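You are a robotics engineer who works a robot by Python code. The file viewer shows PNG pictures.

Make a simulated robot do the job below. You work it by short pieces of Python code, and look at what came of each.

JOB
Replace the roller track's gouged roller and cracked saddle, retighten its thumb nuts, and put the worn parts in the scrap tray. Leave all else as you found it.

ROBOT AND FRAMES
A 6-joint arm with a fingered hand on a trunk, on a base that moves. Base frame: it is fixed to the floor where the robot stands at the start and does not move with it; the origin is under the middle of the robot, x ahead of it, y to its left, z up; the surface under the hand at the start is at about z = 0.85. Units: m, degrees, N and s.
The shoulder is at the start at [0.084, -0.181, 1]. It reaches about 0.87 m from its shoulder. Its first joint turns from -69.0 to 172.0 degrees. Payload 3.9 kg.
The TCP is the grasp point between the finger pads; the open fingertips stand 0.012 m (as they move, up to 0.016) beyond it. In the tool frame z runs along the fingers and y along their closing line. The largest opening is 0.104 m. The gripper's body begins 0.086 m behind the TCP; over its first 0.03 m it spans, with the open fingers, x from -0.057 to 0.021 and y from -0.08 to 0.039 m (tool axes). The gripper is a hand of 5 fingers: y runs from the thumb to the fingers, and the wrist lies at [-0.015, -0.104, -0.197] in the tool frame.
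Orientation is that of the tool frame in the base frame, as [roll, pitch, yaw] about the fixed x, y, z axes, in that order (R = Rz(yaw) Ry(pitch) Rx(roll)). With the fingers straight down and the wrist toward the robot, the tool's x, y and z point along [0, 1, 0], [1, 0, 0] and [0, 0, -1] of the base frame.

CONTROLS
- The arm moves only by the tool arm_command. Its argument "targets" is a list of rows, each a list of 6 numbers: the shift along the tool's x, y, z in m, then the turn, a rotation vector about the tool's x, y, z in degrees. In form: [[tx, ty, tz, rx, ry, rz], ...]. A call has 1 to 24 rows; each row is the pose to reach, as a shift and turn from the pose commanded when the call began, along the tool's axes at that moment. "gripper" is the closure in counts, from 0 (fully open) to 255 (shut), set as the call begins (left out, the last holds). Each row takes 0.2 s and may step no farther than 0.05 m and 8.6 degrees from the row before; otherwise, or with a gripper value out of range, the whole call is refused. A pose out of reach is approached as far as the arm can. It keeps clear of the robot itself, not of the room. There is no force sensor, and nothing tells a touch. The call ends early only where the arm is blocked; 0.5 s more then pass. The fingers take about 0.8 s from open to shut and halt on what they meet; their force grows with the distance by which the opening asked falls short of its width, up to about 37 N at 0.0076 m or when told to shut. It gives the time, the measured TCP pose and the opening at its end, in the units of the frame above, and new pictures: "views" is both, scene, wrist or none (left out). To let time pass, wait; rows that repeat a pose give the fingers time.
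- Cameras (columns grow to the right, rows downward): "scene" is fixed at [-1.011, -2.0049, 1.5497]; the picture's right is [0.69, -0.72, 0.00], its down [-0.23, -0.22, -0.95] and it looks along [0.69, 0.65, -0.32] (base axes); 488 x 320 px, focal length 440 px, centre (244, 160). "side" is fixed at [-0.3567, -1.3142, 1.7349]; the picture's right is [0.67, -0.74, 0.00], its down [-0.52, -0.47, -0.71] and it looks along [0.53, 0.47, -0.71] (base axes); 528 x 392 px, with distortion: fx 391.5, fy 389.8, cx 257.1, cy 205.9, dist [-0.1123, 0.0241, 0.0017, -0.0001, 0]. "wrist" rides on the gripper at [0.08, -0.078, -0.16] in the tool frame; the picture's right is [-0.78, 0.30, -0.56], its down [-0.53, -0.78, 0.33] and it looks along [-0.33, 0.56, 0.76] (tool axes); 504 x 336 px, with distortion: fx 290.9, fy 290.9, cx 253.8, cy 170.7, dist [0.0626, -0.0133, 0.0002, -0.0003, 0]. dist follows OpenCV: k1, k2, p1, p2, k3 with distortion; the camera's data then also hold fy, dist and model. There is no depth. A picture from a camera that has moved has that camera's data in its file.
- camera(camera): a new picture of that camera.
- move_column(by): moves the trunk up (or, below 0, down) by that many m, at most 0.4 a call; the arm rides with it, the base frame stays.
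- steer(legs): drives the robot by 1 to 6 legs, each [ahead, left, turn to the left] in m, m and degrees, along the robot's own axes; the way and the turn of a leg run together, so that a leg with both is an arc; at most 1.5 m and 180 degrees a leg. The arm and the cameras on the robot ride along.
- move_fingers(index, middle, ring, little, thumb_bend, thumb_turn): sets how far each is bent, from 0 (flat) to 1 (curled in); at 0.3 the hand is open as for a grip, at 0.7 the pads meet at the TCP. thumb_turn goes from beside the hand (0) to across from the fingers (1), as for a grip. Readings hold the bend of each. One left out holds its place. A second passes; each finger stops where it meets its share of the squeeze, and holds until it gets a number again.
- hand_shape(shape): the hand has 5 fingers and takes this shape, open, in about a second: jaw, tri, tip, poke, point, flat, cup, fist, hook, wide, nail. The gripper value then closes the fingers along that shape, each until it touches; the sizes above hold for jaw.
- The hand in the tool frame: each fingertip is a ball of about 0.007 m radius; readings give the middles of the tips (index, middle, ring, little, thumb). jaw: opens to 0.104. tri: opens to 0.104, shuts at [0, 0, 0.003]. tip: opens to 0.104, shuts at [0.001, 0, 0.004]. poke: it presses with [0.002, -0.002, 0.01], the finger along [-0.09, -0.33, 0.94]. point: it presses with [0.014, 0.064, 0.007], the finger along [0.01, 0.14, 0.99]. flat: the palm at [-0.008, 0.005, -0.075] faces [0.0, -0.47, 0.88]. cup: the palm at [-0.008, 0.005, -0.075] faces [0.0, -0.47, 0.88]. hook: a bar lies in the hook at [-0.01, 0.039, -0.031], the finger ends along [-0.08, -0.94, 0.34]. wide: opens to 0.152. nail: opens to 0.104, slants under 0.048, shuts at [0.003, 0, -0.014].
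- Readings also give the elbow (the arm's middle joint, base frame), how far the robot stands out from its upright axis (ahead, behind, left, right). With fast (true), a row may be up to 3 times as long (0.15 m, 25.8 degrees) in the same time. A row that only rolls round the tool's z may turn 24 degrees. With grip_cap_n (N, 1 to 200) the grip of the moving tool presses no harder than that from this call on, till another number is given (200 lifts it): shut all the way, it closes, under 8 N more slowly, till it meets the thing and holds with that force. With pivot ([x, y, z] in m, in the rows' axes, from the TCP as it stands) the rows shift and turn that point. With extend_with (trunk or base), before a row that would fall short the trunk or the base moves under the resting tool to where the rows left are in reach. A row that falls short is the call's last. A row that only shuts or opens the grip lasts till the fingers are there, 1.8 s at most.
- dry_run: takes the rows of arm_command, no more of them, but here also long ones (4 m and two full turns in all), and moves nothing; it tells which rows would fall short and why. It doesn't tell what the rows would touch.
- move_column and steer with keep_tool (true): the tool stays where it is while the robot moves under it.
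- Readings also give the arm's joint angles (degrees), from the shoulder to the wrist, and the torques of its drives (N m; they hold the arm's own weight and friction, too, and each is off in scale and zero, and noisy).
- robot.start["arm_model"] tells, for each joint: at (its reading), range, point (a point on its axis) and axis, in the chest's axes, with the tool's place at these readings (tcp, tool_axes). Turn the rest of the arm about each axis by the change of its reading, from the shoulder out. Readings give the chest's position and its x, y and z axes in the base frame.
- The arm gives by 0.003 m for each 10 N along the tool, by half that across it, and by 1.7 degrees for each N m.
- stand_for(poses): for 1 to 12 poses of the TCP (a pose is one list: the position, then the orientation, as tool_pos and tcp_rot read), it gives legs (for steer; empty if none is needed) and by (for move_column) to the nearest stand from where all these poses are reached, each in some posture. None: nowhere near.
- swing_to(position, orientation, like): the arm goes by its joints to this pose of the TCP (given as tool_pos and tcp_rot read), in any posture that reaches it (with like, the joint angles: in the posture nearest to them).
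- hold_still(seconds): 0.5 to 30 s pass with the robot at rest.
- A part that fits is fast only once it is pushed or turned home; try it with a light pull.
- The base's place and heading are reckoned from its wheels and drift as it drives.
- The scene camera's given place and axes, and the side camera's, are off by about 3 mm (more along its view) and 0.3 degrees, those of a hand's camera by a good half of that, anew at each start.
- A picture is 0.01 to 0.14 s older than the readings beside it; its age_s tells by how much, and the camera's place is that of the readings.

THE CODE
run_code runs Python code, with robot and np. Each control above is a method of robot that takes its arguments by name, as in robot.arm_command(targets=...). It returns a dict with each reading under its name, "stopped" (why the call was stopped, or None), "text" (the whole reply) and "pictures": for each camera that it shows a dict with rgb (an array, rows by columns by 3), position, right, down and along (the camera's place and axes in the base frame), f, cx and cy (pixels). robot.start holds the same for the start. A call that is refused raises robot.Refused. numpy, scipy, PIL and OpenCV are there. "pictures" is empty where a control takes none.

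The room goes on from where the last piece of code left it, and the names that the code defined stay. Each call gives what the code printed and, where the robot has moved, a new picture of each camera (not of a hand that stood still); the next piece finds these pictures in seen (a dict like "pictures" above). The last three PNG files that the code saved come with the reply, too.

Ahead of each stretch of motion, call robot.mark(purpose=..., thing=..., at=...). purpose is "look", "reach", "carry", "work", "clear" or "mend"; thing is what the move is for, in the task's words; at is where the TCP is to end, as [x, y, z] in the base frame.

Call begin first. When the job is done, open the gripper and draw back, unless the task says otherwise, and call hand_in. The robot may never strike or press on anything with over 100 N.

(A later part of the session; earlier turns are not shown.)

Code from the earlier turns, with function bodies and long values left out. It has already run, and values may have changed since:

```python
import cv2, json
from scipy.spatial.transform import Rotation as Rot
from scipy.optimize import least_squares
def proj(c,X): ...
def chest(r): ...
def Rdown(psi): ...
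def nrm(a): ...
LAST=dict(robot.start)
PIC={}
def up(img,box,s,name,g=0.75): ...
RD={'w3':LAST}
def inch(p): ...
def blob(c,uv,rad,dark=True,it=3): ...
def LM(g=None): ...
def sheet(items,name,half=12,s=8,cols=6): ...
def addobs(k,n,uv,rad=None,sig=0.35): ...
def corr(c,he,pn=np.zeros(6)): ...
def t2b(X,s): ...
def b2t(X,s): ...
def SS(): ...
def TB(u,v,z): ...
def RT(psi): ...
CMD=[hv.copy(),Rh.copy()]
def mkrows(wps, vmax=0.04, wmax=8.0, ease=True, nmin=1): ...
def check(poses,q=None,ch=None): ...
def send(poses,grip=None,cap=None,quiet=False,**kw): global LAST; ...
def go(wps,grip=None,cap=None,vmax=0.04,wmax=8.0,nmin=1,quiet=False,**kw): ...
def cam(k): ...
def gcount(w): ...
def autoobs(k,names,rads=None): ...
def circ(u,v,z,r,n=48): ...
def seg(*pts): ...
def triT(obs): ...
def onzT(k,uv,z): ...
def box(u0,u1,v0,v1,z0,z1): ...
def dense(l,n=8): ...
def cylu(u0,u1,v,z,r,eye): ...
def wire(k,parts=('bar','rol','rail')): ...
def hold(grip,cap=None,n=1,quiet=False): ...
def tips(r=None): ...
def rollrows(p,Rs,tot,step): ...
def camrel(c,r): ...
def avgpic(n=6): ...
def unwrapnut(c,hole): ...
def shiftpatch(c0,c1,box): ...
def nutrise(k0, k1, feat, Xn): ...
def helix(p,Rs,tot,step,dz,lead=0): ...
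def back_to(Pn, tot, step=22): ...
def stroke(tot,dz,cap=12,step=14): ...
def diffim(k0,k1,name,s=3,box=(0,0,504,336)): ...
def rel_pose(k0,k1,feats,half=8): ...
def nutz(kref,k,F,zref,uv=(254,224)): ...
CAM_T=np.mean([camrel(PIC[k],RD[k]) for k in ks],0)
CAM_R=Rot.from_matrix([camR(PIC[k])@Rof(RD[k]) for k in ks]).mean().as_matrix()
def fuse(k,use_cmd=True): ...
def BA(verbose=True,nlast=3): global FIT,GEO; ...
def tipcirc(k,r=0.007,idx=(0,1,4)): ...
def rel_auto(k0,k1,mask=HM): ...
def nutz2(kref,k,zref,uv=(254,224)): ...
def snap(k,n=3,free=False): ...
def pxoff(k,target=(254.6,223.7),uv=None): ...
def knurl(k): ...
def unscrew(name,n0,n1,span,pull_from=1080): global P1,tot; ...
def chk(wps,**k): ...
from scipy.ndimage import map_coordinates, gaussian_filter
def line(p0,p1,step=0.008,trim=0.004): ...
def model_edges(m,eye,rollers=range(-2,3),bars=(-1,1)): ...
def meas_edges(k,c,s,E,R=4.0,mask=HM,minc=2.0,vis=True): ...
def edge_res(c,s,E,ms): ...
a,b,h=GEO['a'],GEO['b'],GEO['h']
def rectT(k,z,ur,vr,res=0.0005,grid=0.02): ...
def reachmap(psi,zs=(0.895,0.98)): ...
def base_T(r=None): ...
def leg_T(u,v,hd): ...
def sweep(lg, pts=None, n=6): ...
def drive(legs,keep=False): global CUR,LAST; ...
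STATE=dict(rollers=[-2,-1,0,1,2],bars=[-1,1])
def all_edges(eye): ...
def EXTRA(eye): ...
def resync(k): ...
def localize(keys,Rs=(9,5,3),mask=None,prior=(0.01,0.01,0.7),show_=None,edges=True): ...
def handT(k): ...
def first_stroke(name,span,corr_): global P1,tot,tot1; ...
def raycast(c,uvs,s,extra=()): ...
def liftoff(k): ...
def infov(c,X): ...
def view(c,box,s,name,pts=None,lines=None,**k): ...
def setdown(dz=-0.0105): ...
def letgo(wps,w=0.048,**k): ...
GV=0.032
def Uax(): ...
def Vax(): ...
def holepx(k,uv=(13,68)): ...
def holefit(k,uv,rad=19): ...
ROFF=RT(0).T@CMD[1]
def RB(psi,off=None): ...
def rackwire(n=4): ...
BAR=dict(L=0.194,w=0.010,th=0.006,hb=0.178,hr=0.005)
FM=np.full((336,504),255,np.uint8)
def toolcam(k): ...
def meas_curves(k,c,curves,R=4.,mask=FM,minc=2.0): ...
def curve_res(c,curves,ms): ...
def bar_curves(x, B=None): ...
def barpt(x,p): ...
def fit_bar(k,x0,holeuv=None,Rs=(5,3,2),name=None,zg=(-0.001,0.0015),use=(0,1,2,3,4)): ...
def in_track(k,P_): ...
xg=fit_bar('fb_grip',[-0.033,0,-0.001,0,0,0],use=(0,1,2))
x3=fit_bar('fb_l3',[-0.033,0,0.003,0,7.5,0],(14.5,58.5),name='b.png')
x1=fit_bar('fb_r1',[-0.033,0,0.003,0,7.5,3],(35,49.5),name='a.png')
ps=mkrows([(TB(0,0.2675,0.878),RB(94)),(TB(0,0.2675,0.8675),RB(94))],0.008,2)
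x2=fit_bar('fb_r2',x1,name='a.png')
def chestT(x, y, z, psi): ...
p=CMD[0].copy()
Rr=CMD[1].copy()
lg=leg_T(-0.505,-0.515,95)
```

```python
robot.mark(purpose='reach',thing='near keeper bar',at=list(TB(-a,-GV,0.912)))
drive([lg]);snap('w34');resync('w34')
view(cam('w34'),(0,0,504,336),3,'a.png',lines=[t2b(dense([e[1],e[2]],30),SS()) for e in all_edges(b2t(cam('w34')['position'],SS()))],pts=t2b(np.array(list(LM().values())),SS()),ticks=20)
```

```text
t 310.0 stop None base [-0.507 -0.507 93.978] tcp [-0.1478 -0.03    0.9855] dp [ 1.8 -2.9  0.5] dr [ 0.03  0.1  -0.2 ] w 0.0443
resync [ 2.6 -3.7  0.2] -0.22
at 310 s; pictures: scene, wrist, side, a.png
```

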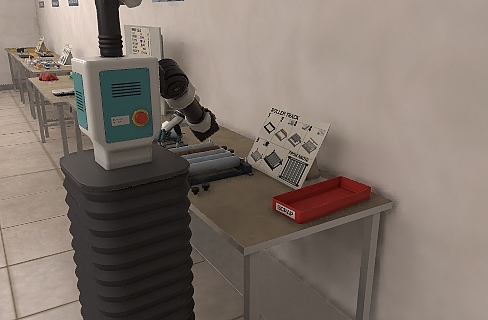

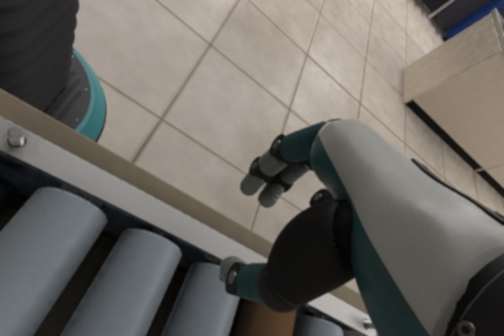

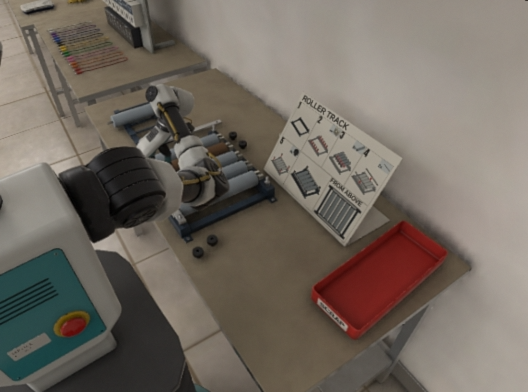

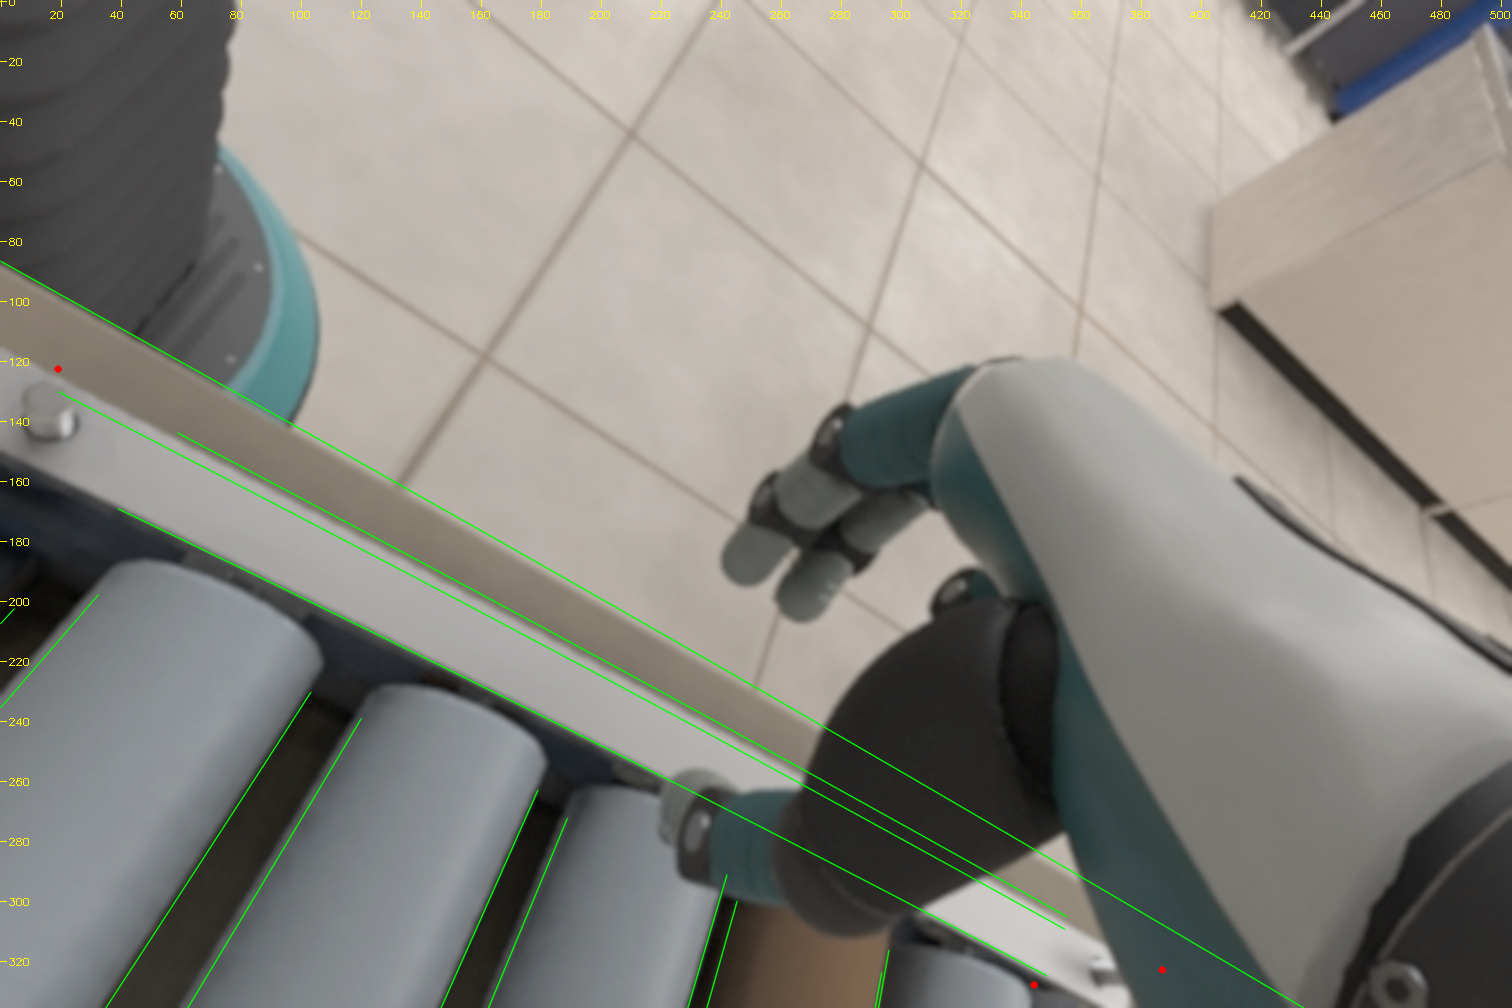

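```python
localize('w34',Rs=(5,3,2.5));print(handT('w34')[0],b2t(CMD[0],SS()))
print(check([(TB(-a,-GV,z),RT(180)@R_) for z,R_ in ((0.95,np.eye(3)),(0.912,np.eye(3)),(0.93,ROFF),(0.975,ROFF))]))
go([(TB(-a,-GV,0.945),RT(180)),(TB(-a,-GV,0.932),RT(180))],grip=gcount(0.036),vmax=0.025);snap('w35',free=True);localize(['w34','w35'],Rs=(3,2.5));ht=handT('w35')[0];er=ht-b2t(CMD[0],SS());print(ht,er)
go([(TB(-a-er[0],-GV-er[1],0.9113-er[2]),RT(180))],vmax=0.012);snap('nb_open',free=True)
r=hold(255,cap=27);snap('nb_grip');print(tips()*1e3,r['joint torques'],RD['nb_open']['joint torques'])
view(cam('nb_grip'),(0,40,380,336),4,'a.png')
```

```text
stand 5 shift [ 1.05 -1.42  0.07] sd [0.79 0.84 0.15] n [65] med 0.4 pn [[-0.0, 0.0, 0.0]]
[-0.1483 -0.0293  0.9852] [-0.1483 -0.0293  0.985 ]
{'margin': 9.6, 'elbow': -0.236, 'err': 0.0, 'q': [22.0, 42.0, 85.0, 78.0, -99.0, -83.0]}
t 311.5 stop None dp mm [0.4 1.2 0.7] dr [ 0.1 -0.  -0.3] w 0.0355 at [-0.1523 -0.0307  0.9327]
stand 5 shift [-0.06  0.07 -0.08] sd [0.57 0.61 0.14] n [65, 48] med 0.43 pn [[-0.1, 0.1, 0.1], [0.1, -0.1, -0.1]]
[-0.1521 -0.0324  0.9319] [ 0.0001 -0.0002 -0.0001]
t 312.5 stop None dp mm [-1.2  0.4 -0.2] dr [-0.  -0.  -0.2] w 0.0355 at [-0.1536 -0.0317  0.9112]
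t 313.9 stop None dp mm [-0.7 -0.1  0.9] dr [ 0.   0.1 -0.2] w 0.014 at [-0.153  -0.0321  0.9123]
[[  8.9  13.1   4.7]
 [ -8.6  12.9   2.8]
 [ -0.1 -16.9   3. ]] [13.99, 9.91, -0.09, 4.87, -0.29, -0.1, -0.02] [13.37, 8.1, -0.17, 5.31, -0.03, 0.09, 0.01]
at 314 s; pictures: scene, wrist, side, a.png
```

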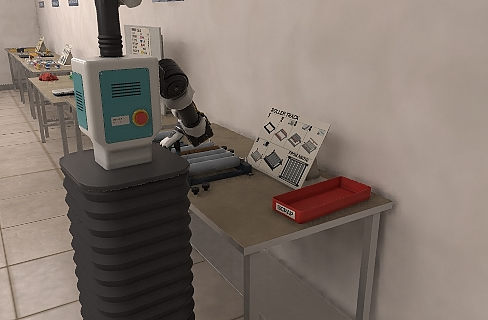

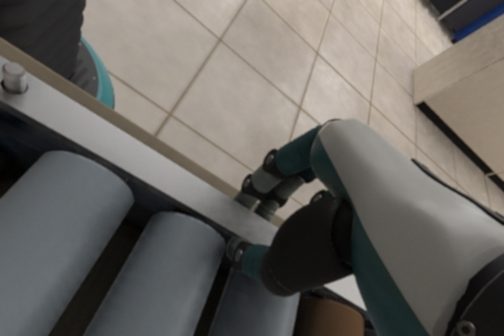

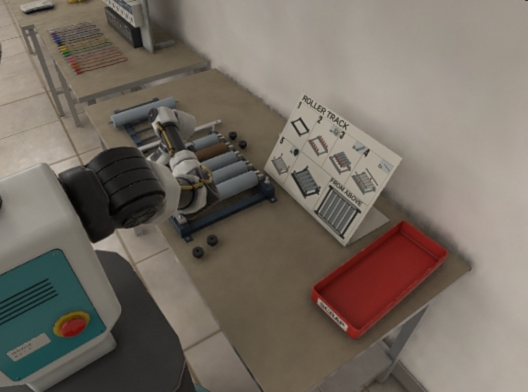

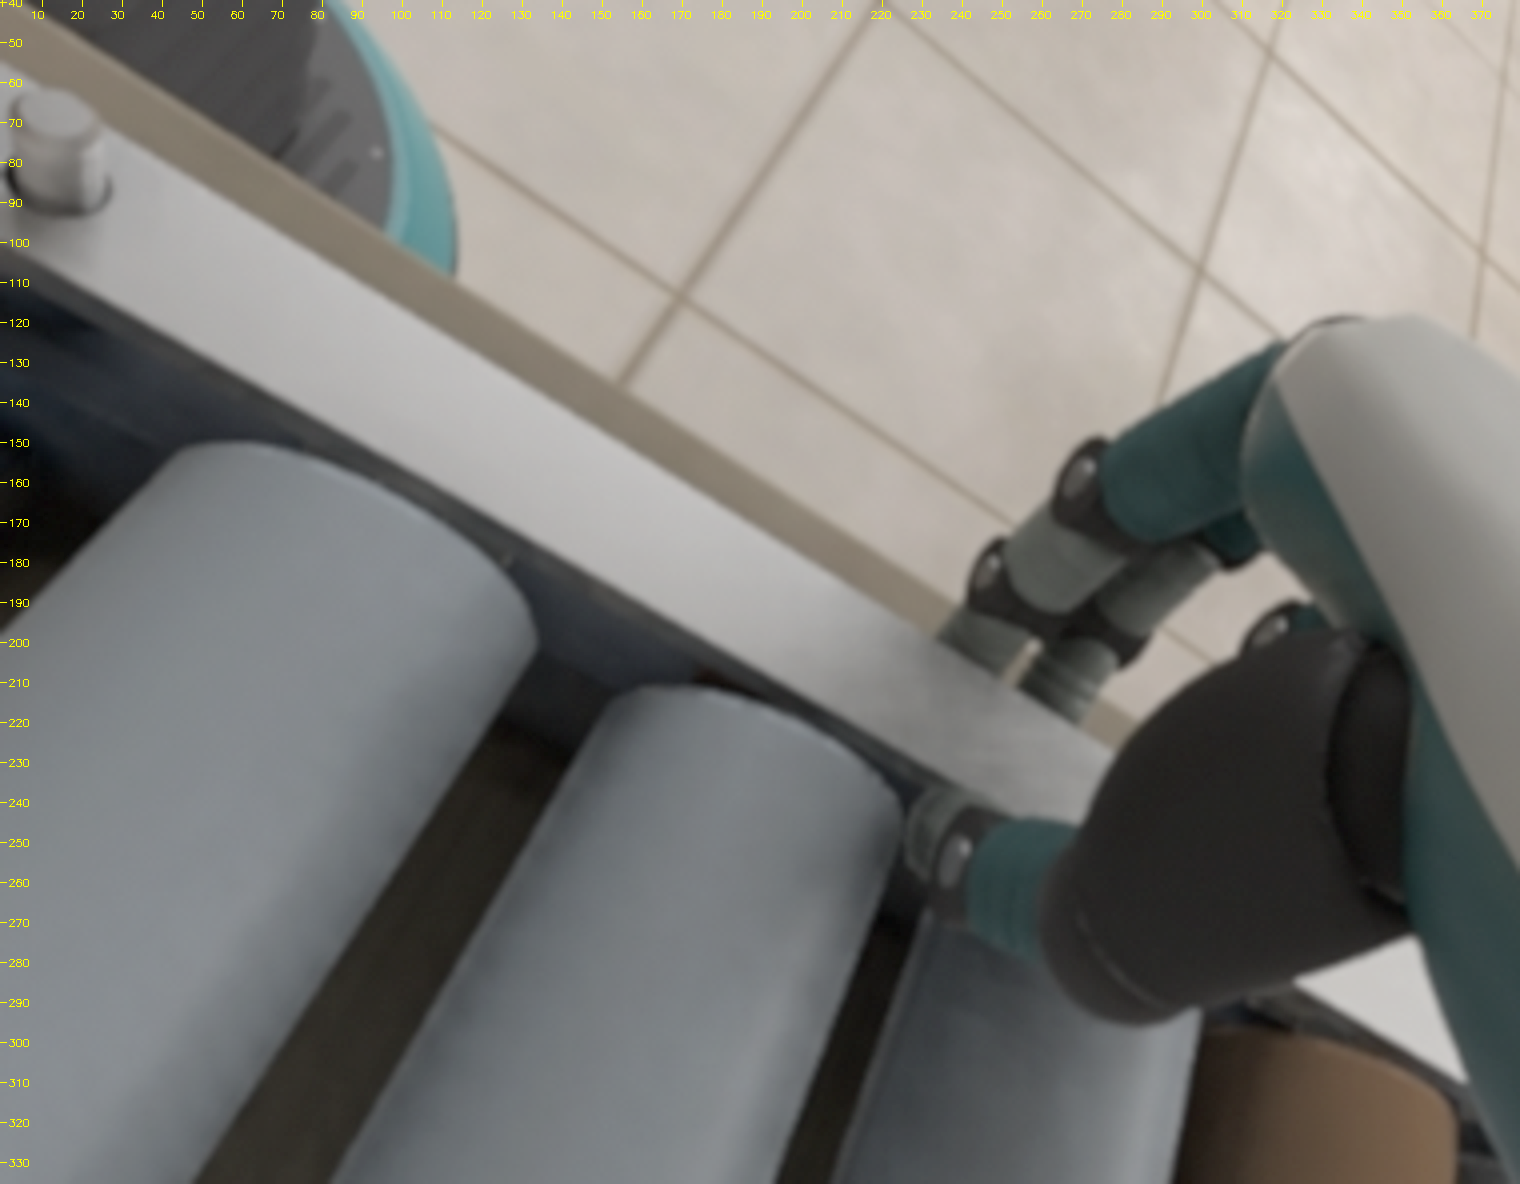

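```python
robot.mark(purpose='carry',thing='near keeper bar',at=list(TB(0.0,0.331,0.869)))
p=CMD[0]+CMD[1]@np.array([0,-0.001,0]);Rr=CMD[1].copy()
def pit(t): return Rot.from_rotvec(Rot.from_matrix(ROFF).as_rotvec()*t/7.2).as_matrix()
print(Rot.from_matrix(ROFF).as_rotvec(degrees=True))
r=send([(p+[0,0,z],Rr@pit(t)) for z,t in ((0.001,1.5),(0.003,4),(0.006,6),(0.010,7.2),(0.013,7.2))]);snap('nb_l1');print(tips()*1e3,r['joint torques'])
# calibrate the bar's apparent width and thickness on the picture where its pose is known
c=toolcam('fb_grip');xk=np.array([-0.033,0,-0.001,0,0,0.]);ms=[m for m in meas_curves('fb_grip',c,bar_curves(xg),2) if m[0]<3]
def resb(z):
    B=dict(BAR,w=z[0],th=z[1]);return curve_res(c,bar_curves([-0.033,z[2],-0.0007,0,0.1,z[3]],B),ms)
f=least_squares(resb,[0.01,0.006,0,0],x_scale=[.001,.001,.001,.1],loss='cauchy',f_scale=0.4);print(f.x,np.median(np.abs(f.fun)))
view(cam('nb_l1'),(0,20,380,336),4,'a.png')
```

```text
[-0.  -7.2 -0. ]
t 315.4 stop None dp mm [-0.3  0.  -0.7] dr [-0.5  0.  -0. ] w 0.0122 at [-0.1517 -0.0319  0.9237]
[[  5.3  13.3   5.1]
 [ -9.8  14.    3.7]
 [  0.  -15.5   2.7]] [15.51, 9.74, -0.15, 6.05, -0.08, 0.77, -0.13]
[ 0.0102  0.0076  0.0001 -0.0041] 0.08988736188124569
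at 315 s; pictures: scene, wrist, side, a.png
```

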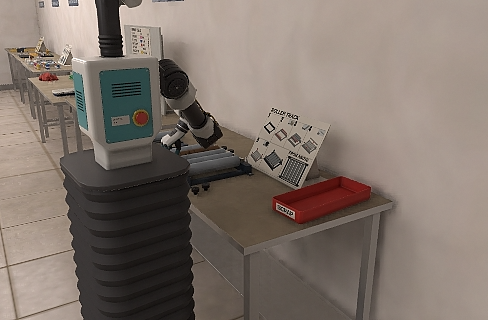

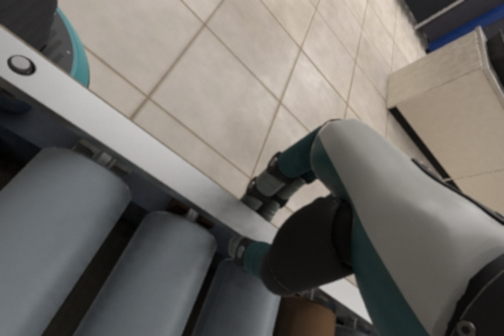

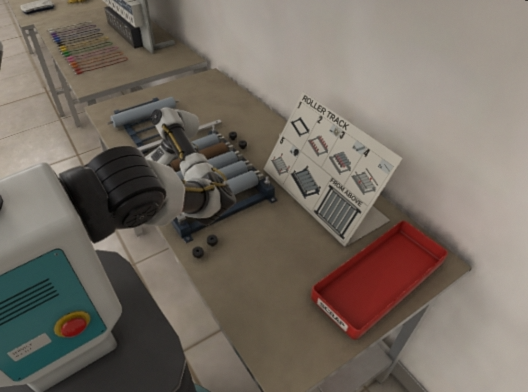

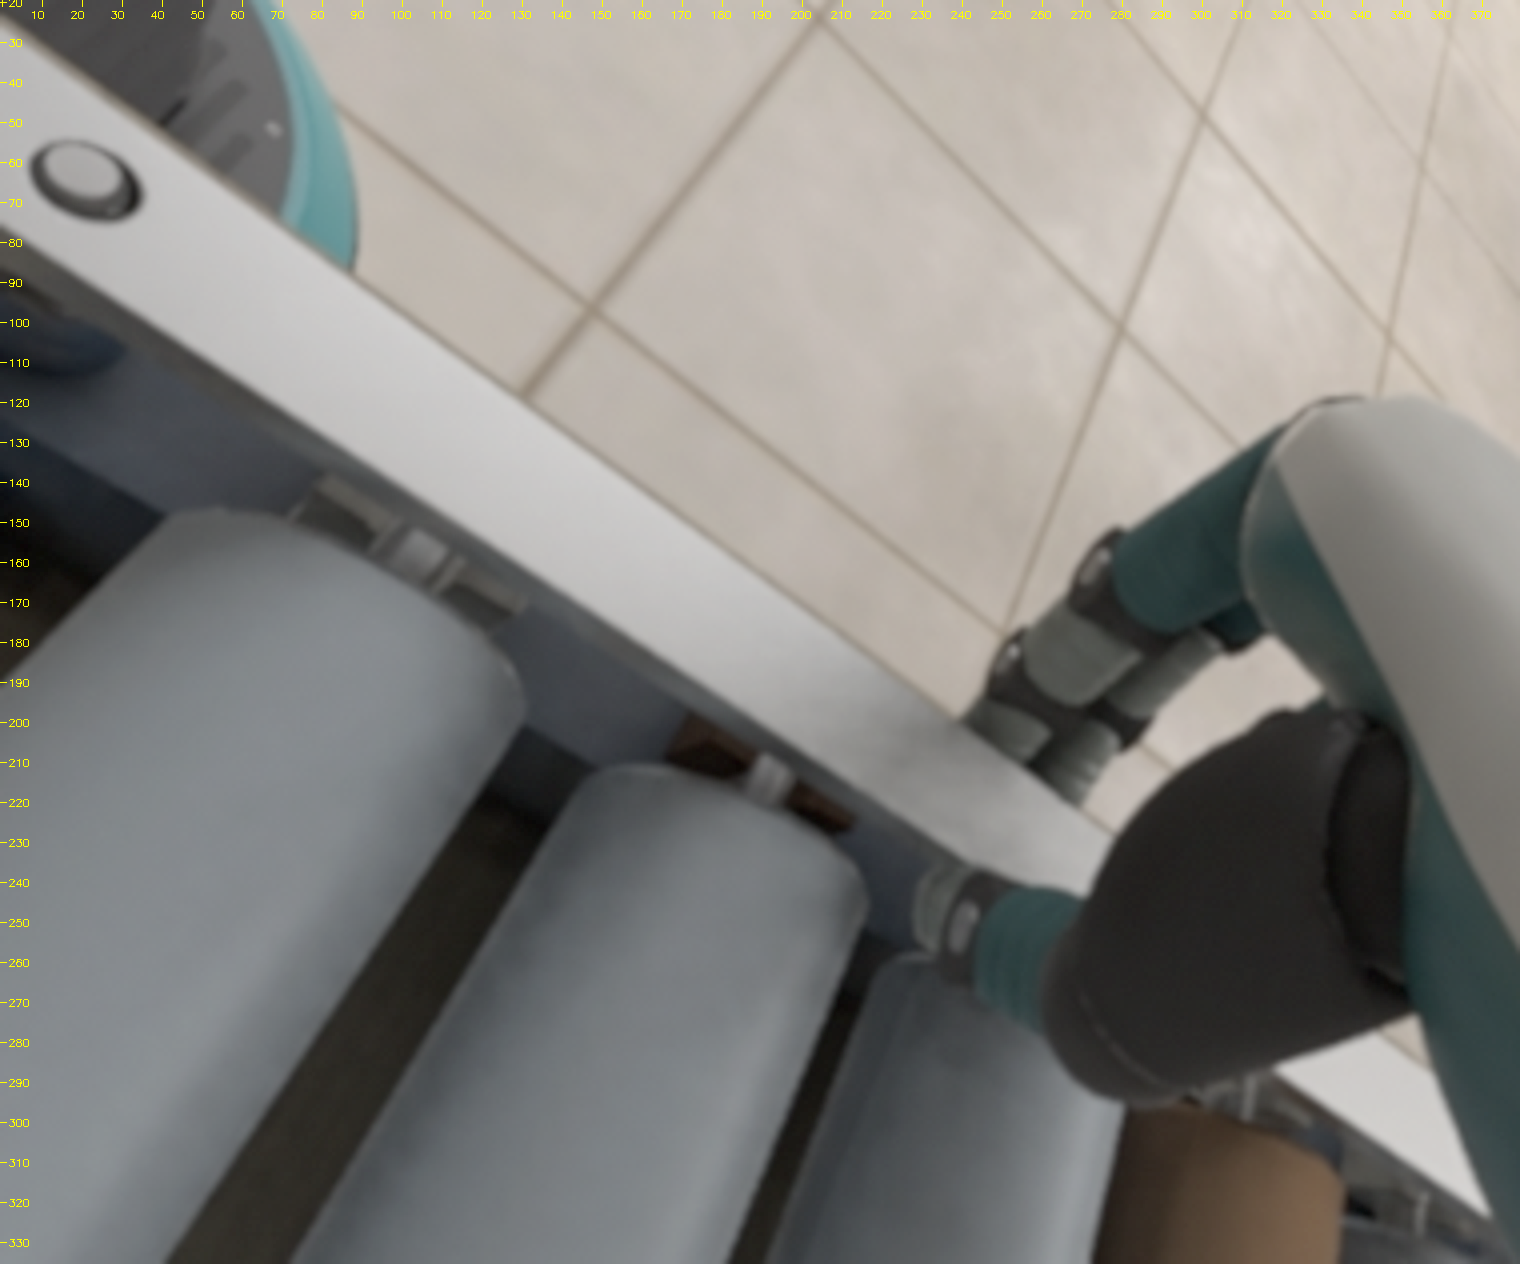

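```python
BAR.update(w=0.0102,th=0.0076)
p=CMD[0]+RT(180)@np.array([-0.0015,0,0]);Rr=CMD[1].copy()
r=send([(p+[0,0,z],Rr) for z in (0.003,0.008,0.016,0.028,0.042,0.05)]);STATE['bars']=[];snap('nb_l2',free=True);print(tips()*1e3,r['joint torques'])
view(cam('nb_l2'),(0,0,400,336),4,'a.png',ticks=20)
```

```text
t 317.1 stop None dp mm [-1.5 -1.3  1.3] dr [ 0.1  0.2 -0.1] w 0.0121 at [-0.1525 -0.032   0.9757]
[[  4.9  13.4   5.4]
 [ -9.8  14.    3.7]
 [ -1.9 -14.7   1.8]] [13.76, 9.62, -0.1, 4.97, 0.05, 0.2, -0.04]
at 317 s; pictures: scene, wrist, side, a.png
```

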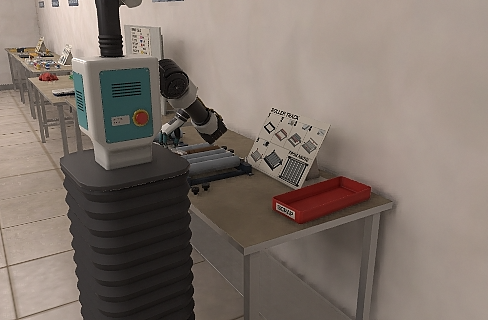

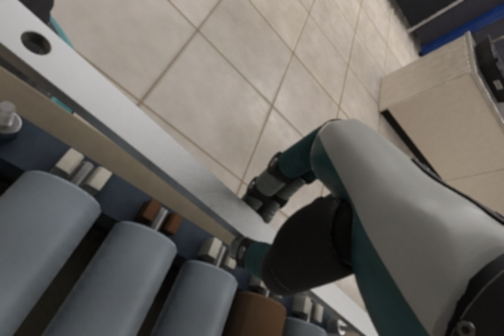

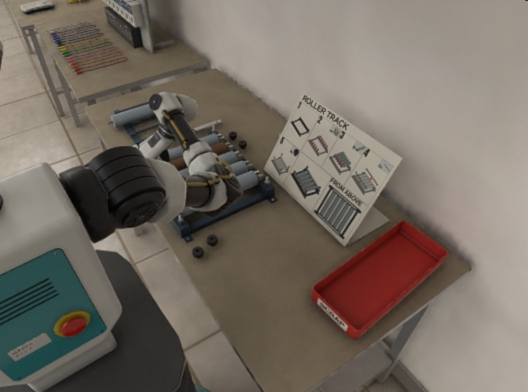

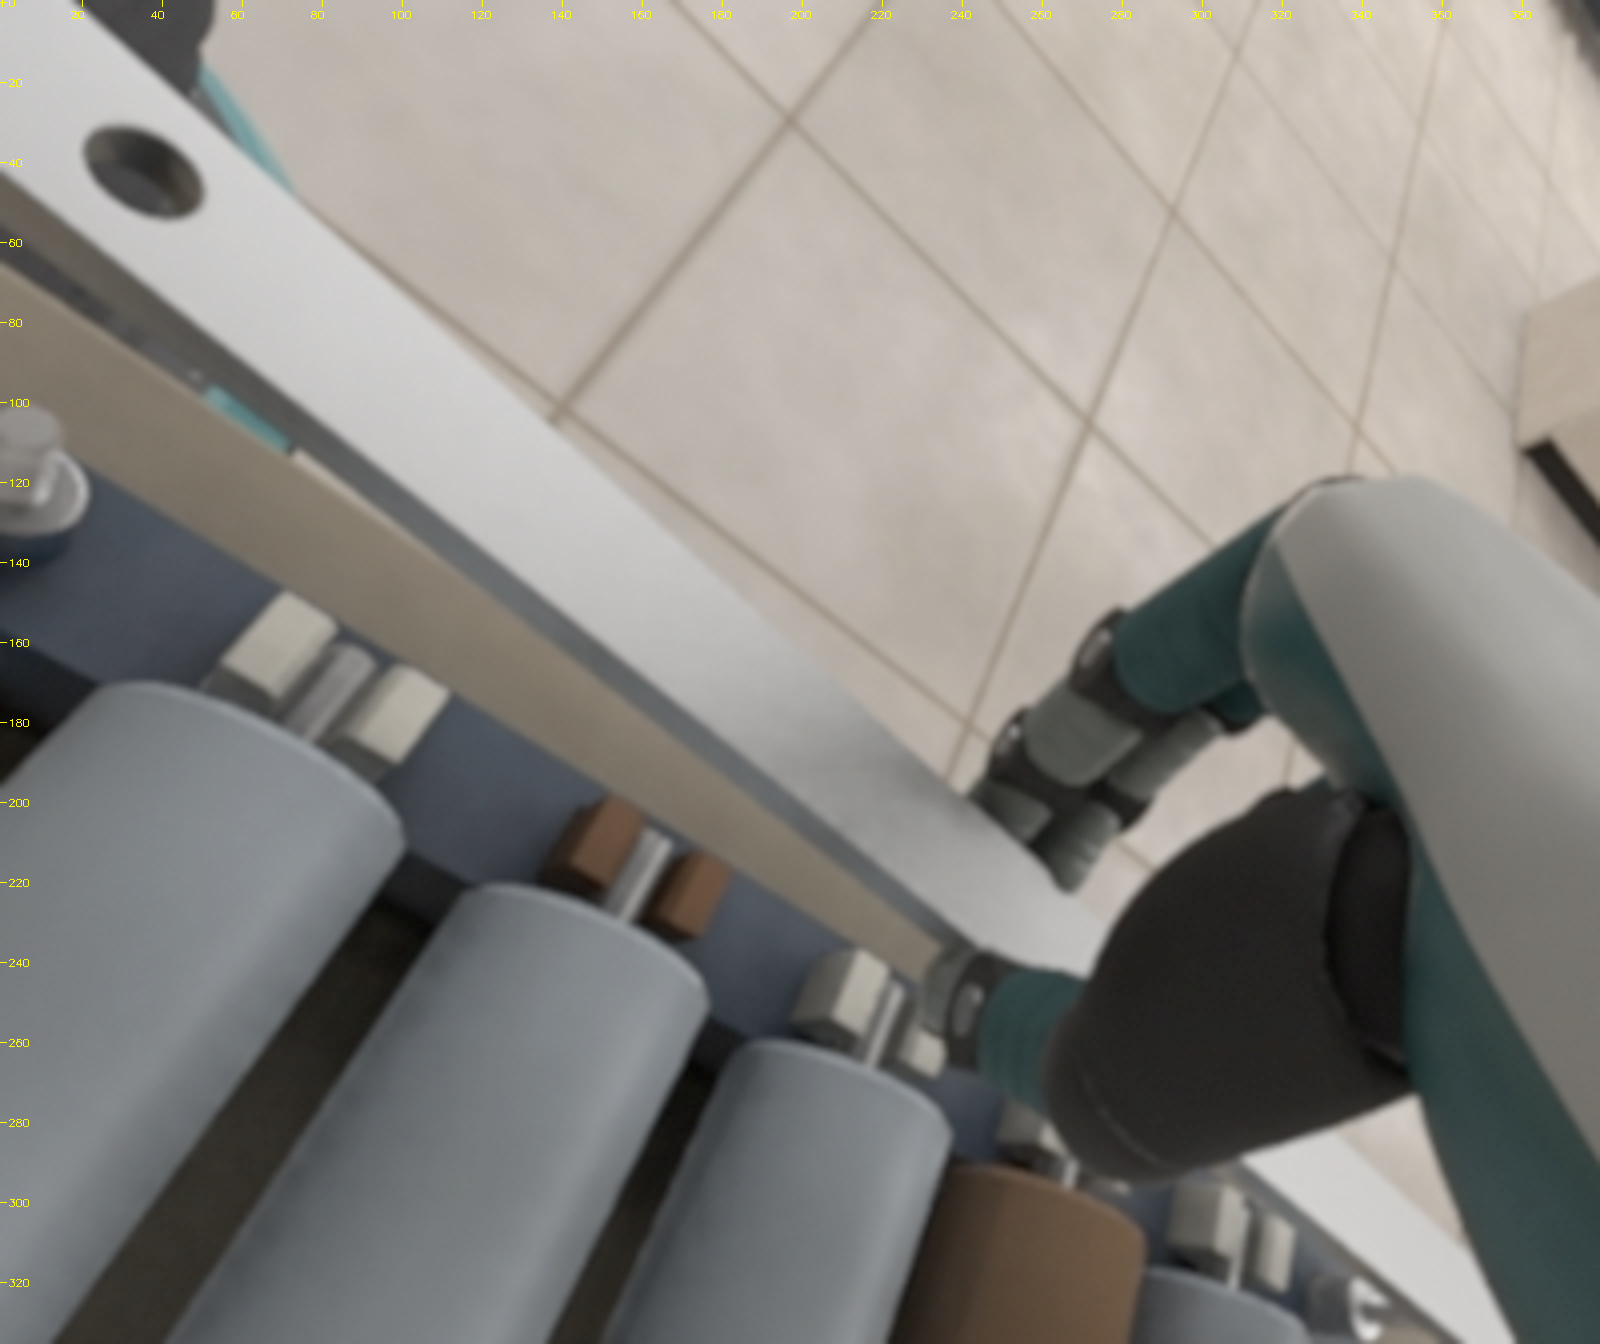

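```python
xn=fit_bar('nb_l2',[-0.036,0,0.003,0,11,3],(35.5,42.3),name='a.png');print(in_track('nb_l2',[barpt(xn,[s*0.178,0,0]) for s in (1,-1)]))
xn0=fit_bar('nb_l1',[-0.036,0,0.003,0,7,0],(21,64.5));print(in_track('nb_l1',[barpt(xn0,[s*0.178,0,0]) for s in (1,-1)]))
xq=fit_bar('fb_r2',x2);print(in_track('fb_r2',[barpt(xq,[s*0.178,0,0]) for s in (1,-1)]))
xq=fit_bar('fb_grip',[-0.033,0,-0.001,0,0,0],use=(0,1,2));print(in_track('fb_grip',[barpt(xq,[s*0.178,0,0]) for s in (1,-1)]))
```

```text
bar [-34.44   0.1   10.27   3.07  14.72   0.91] sd [0.32 0.56 0.95 0.64 0.44 0.26] n 158 med 0.2
[[-0.1545 -0.1719  0.9923]
 [-0.1489  0.181   0.9457]]
bar [-33.84  -0.43   4.42   2.71   6.27   0.62] sd [0.44 0.7  1.48 0.76 0.83 0.4 ] n 130 med 0.23
[[-0.1529 -0.1764  0.9219]
 [-0.1491  0.1796  0.925 ]]
bar [-32.56  -1.83   4.37   0.34   7.2    4.07] sd [0.38 0.57 1.06 0.68 0.49 0.26] n 162 med 0.18
[[-0.1449  0.2682  0.8693]
 [ 0.2111  0.2659  0.8705]]
bar [-33.     0.06  -0.73   0.16   0.01   0.05] sd [10.    0.69  1.56  0.87  0.88  0.39] n 95 med 0.12
[[ 0.1526  0.1771  0.9114]
 [ 0.1512 -0.1789  0.912 ]]
at 317 s; pictures: a.png
```

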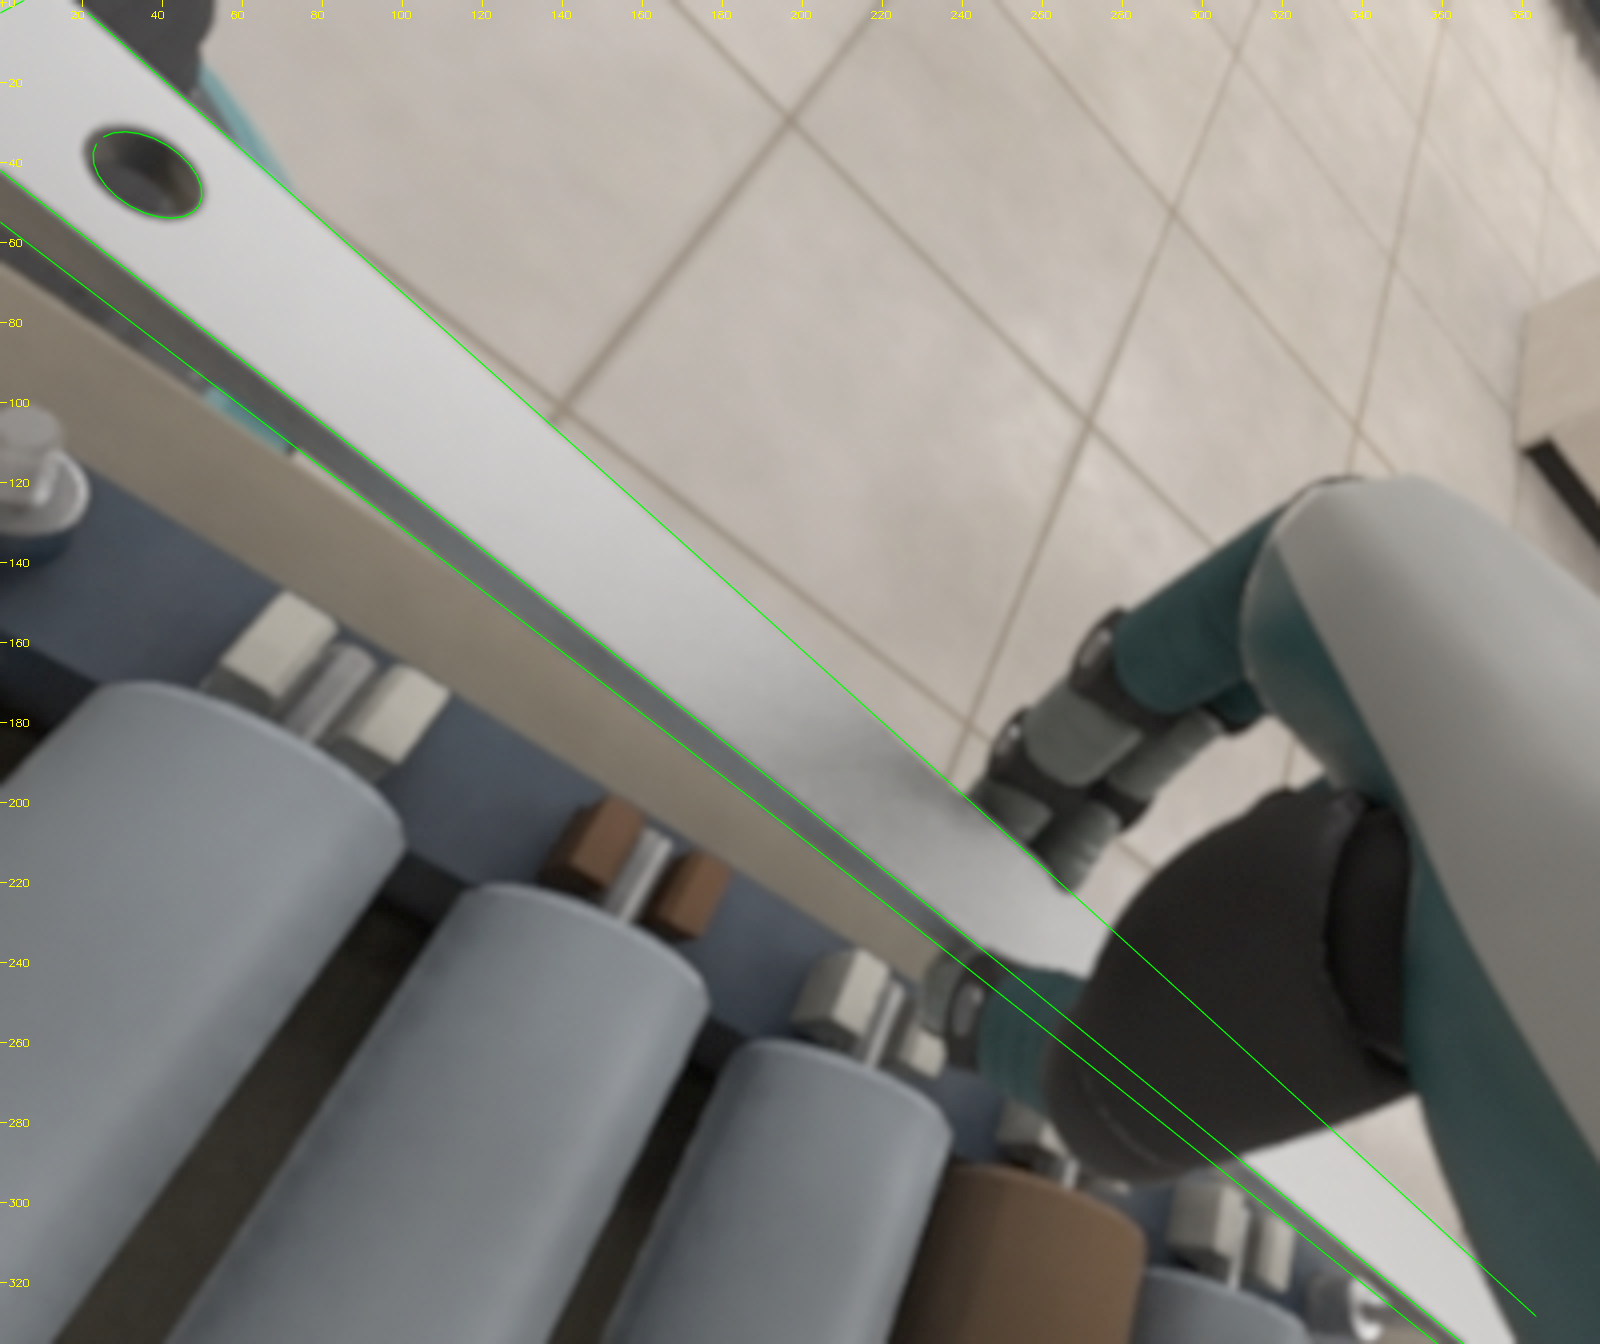

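```python
p=CMD[0].copy();Rr=RT(180)
r=send([(p,Rr@pit(t)) for t in (8.5,11,13.3,14.5)],grip=255,cap=30);snap('nb_l3',free=True);print(tips()*1e3)
xn3=fit_bar('nb_l3',xn,name='a.png');print(in_track('nb_l3',[barpt(xn3,[s*0.178,0,0]) for s in (1,-1)]))
```

```text
t 318.3 stop None dp mm [-0.6 -1.6  0.5] dr [0.3 0.3 0.4] w 0.01 at [-0.1515 -0.0321  0.9749]
[[  8.6   2.6   1.8]
 [-11.2  16.2   4.1]
 [ -2.9 -13.5   2. ]]
bar [-36.42  -0.07  11.49  -3.62  19.92  -2.22] sd [0.76 0.93 1.9  2.87 1.95 1.12] n 73 med 0.1
[[-0.1436 -0.1706  0.9892]
 [-0.1587  0.1836  0.9563]]
at 318 s; pictures: scene, wrist, side, a.png
```

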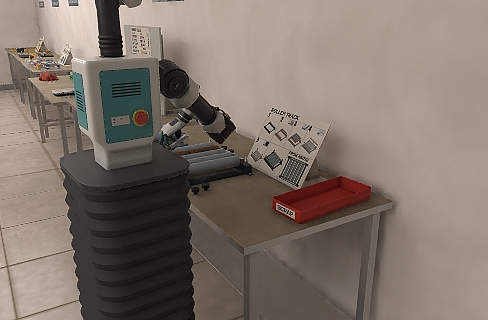

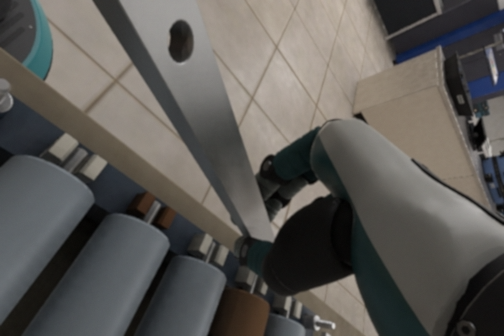

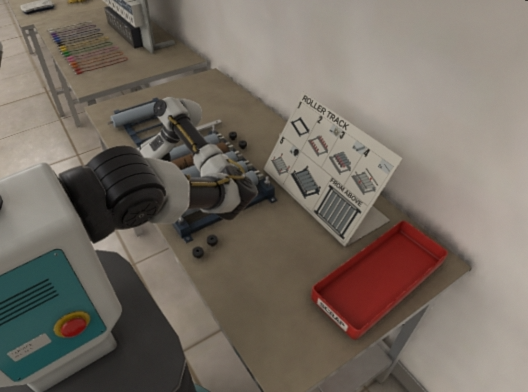

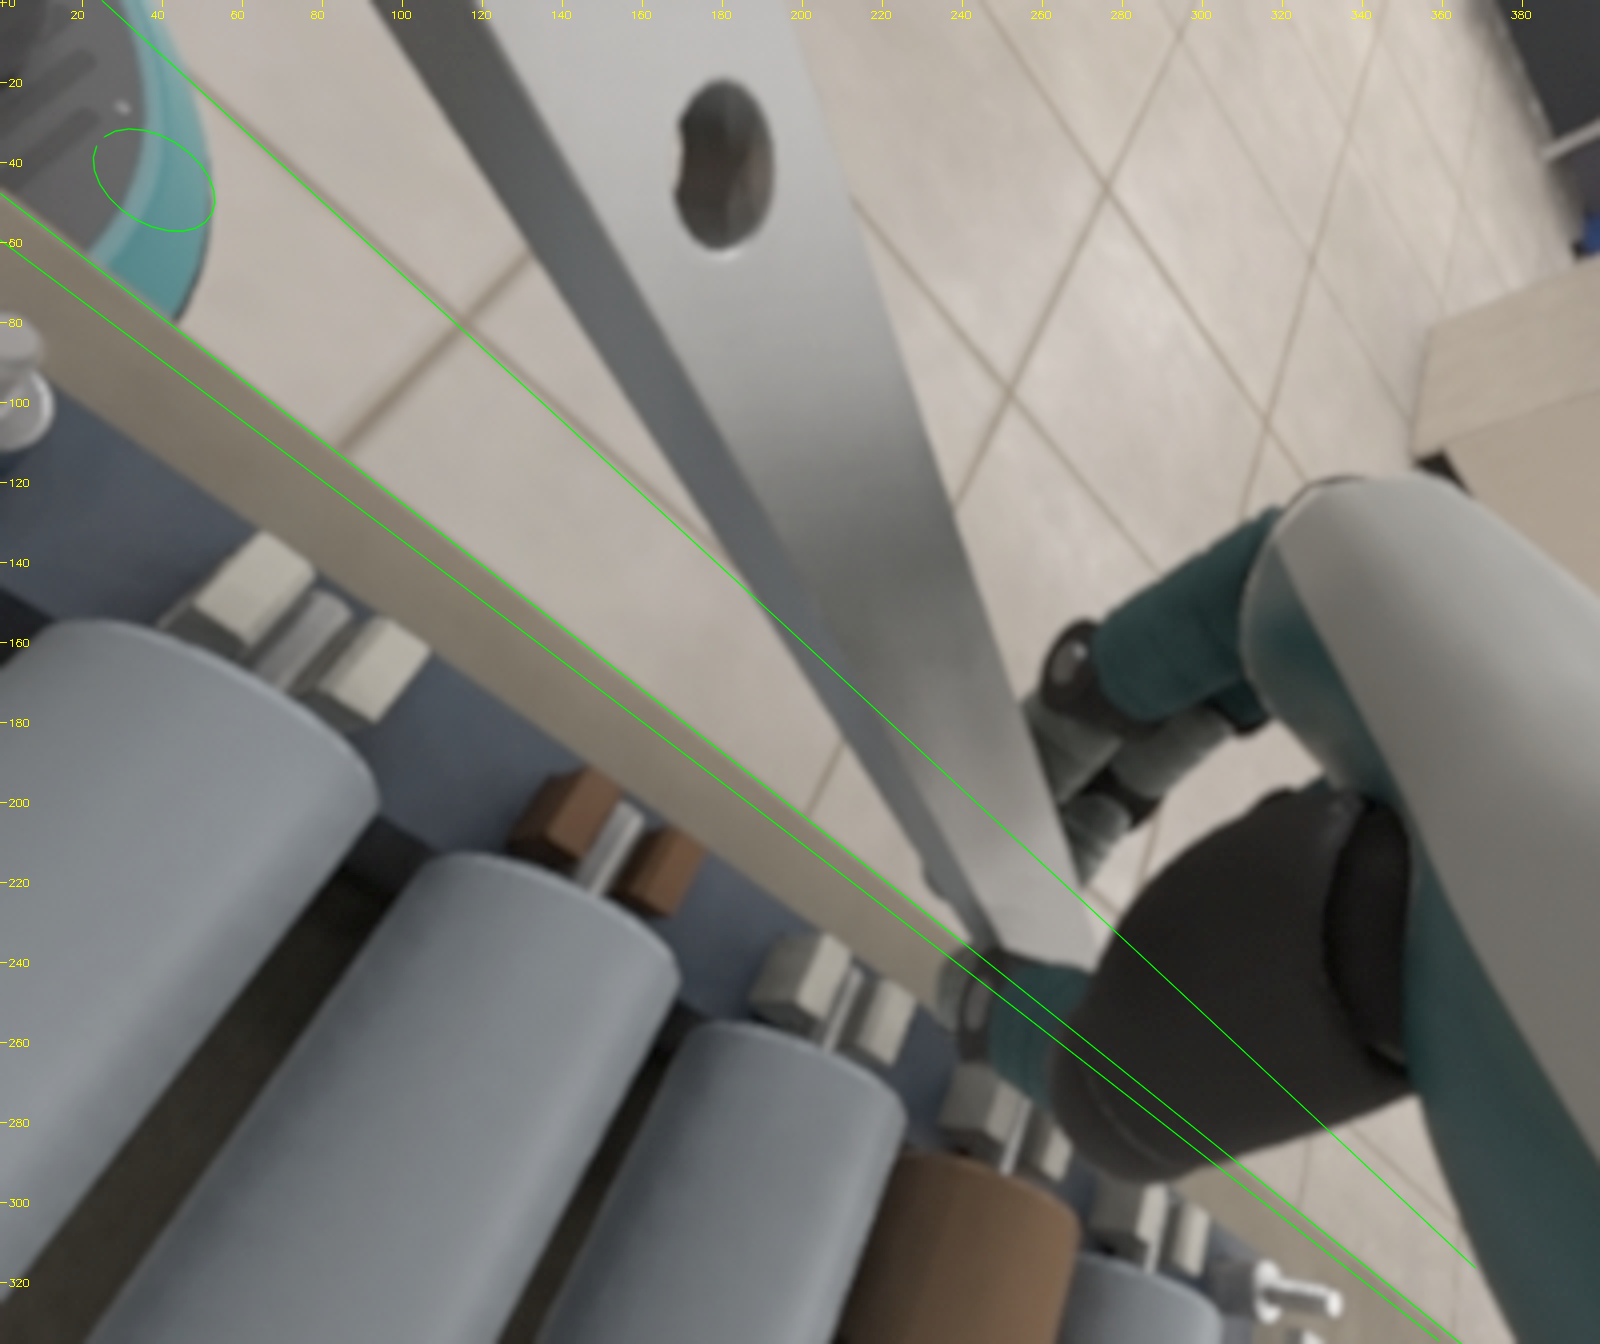

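```python
c=toolcam('nb_l3')
def ptline(x,uv,j):
    C=bar_curves(x)[j];C=C[infov(c,C)];p=proj(c,C);d=np.linalg.norm(p-uv,axis=1);i=min(d.argmin(),len(p)-2);t=nrm(p[i+1]-p[i]);return (uv[0]-p[i,0])*t[1]-(uv[1]-p[i,1])*t[0]
pts=[((198,0),0),((238,127),0),((274,238),0),((121,0),1),((185,118),1),((250,236),1),((92,0),2),((160,104),2),((228,208),2)]
f=least_squares(lambda x:np.r_[proj(c,barpt(x,[0.178,0,0]))[0]-[181,40.5],[ptline(x,uv,j) for uv,j in pts]],[-0.03,-0.01,0.015,0,30,15],x_scale=[.001]*3+[.3]*3);print(f.x,np.round(f.fun,1))
def fit_free(k,x0,name=None,Rs=(3,2)):
    c=toolcam(k);x=np.array(x0,float);sc=[0.001]*3+[0.3]*3
    for R_ in Rs:
        ms=meas_curves(k,c,bar_curves(x),R_)
        def res(x):
            r=curve_res(c,bar_curves(x),ms)/max(R_/2.5,1);return np.r_[np.sign(r)*0.6*np.sqrt(np.log1p((r/0.5)**2)),(x-x0)/np.array([.01,.01,.01,10,10,10])]
        f=least_squares(res,x,x_scale=sc);x=f.x
    print('bar',np.round(x*[1e3,1e3,1e3,1,1,1],2),'sd',np.round(np.sqrt(np.diag(np.linalg.inv(f.jac.T@f.jac)))*[1e3,1e3,1e3,1,1,1],2),'n',len(ms))
    if name: view(c,(0,0,400,336),4,name,lines=bar_curves(x),ticks=20)
    return x
xs_=fit_free('nb_l3',f.x,'a.png');print(in_track('nb_l3',[barpt(xs_,[s*0.194,0,0.008]) for s in (1,0,-1)]))
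Rb=Rot.from_euler('xyz',xs_[3:],degrees=True).as_matrix();print('tips in bar frame',(tips()-xs_[:3])@Rb*1e3)
up(seen['side']['rgb'],(110,80,250,220),8,'b.png');up(seen['scene']['rgb'],(145,100,225,180),12,'c.png')
```

```text
[ -0.0272   0.0091   0.0252 -19.7364  47.626  -14.0475] [ 0.6 -0.2 -0.3  0.2 -0.5 -1.2  0.8  1.2  0.6 -0.  -1.4]
bar [-26.72   9.63  26.19 -20.45  47.9  -14.36] sd [1.3  1.3  0.67 0.86 0.4  0.86] n 92
[[-0.1286 -0.1619  1.0571]
 [-0.1623 -0.0039  0.9497]
 [-0.196   0.1542  0.8424]]
tips in bar frame [[ 42.2086  -1.7798  10.3582]
 [ 25.3808  11.2726  -0.9887]
 [ 37.2683 -17.2594  -0.9323]]
at 318 s; pictures: a.png, b.png, c.png
```

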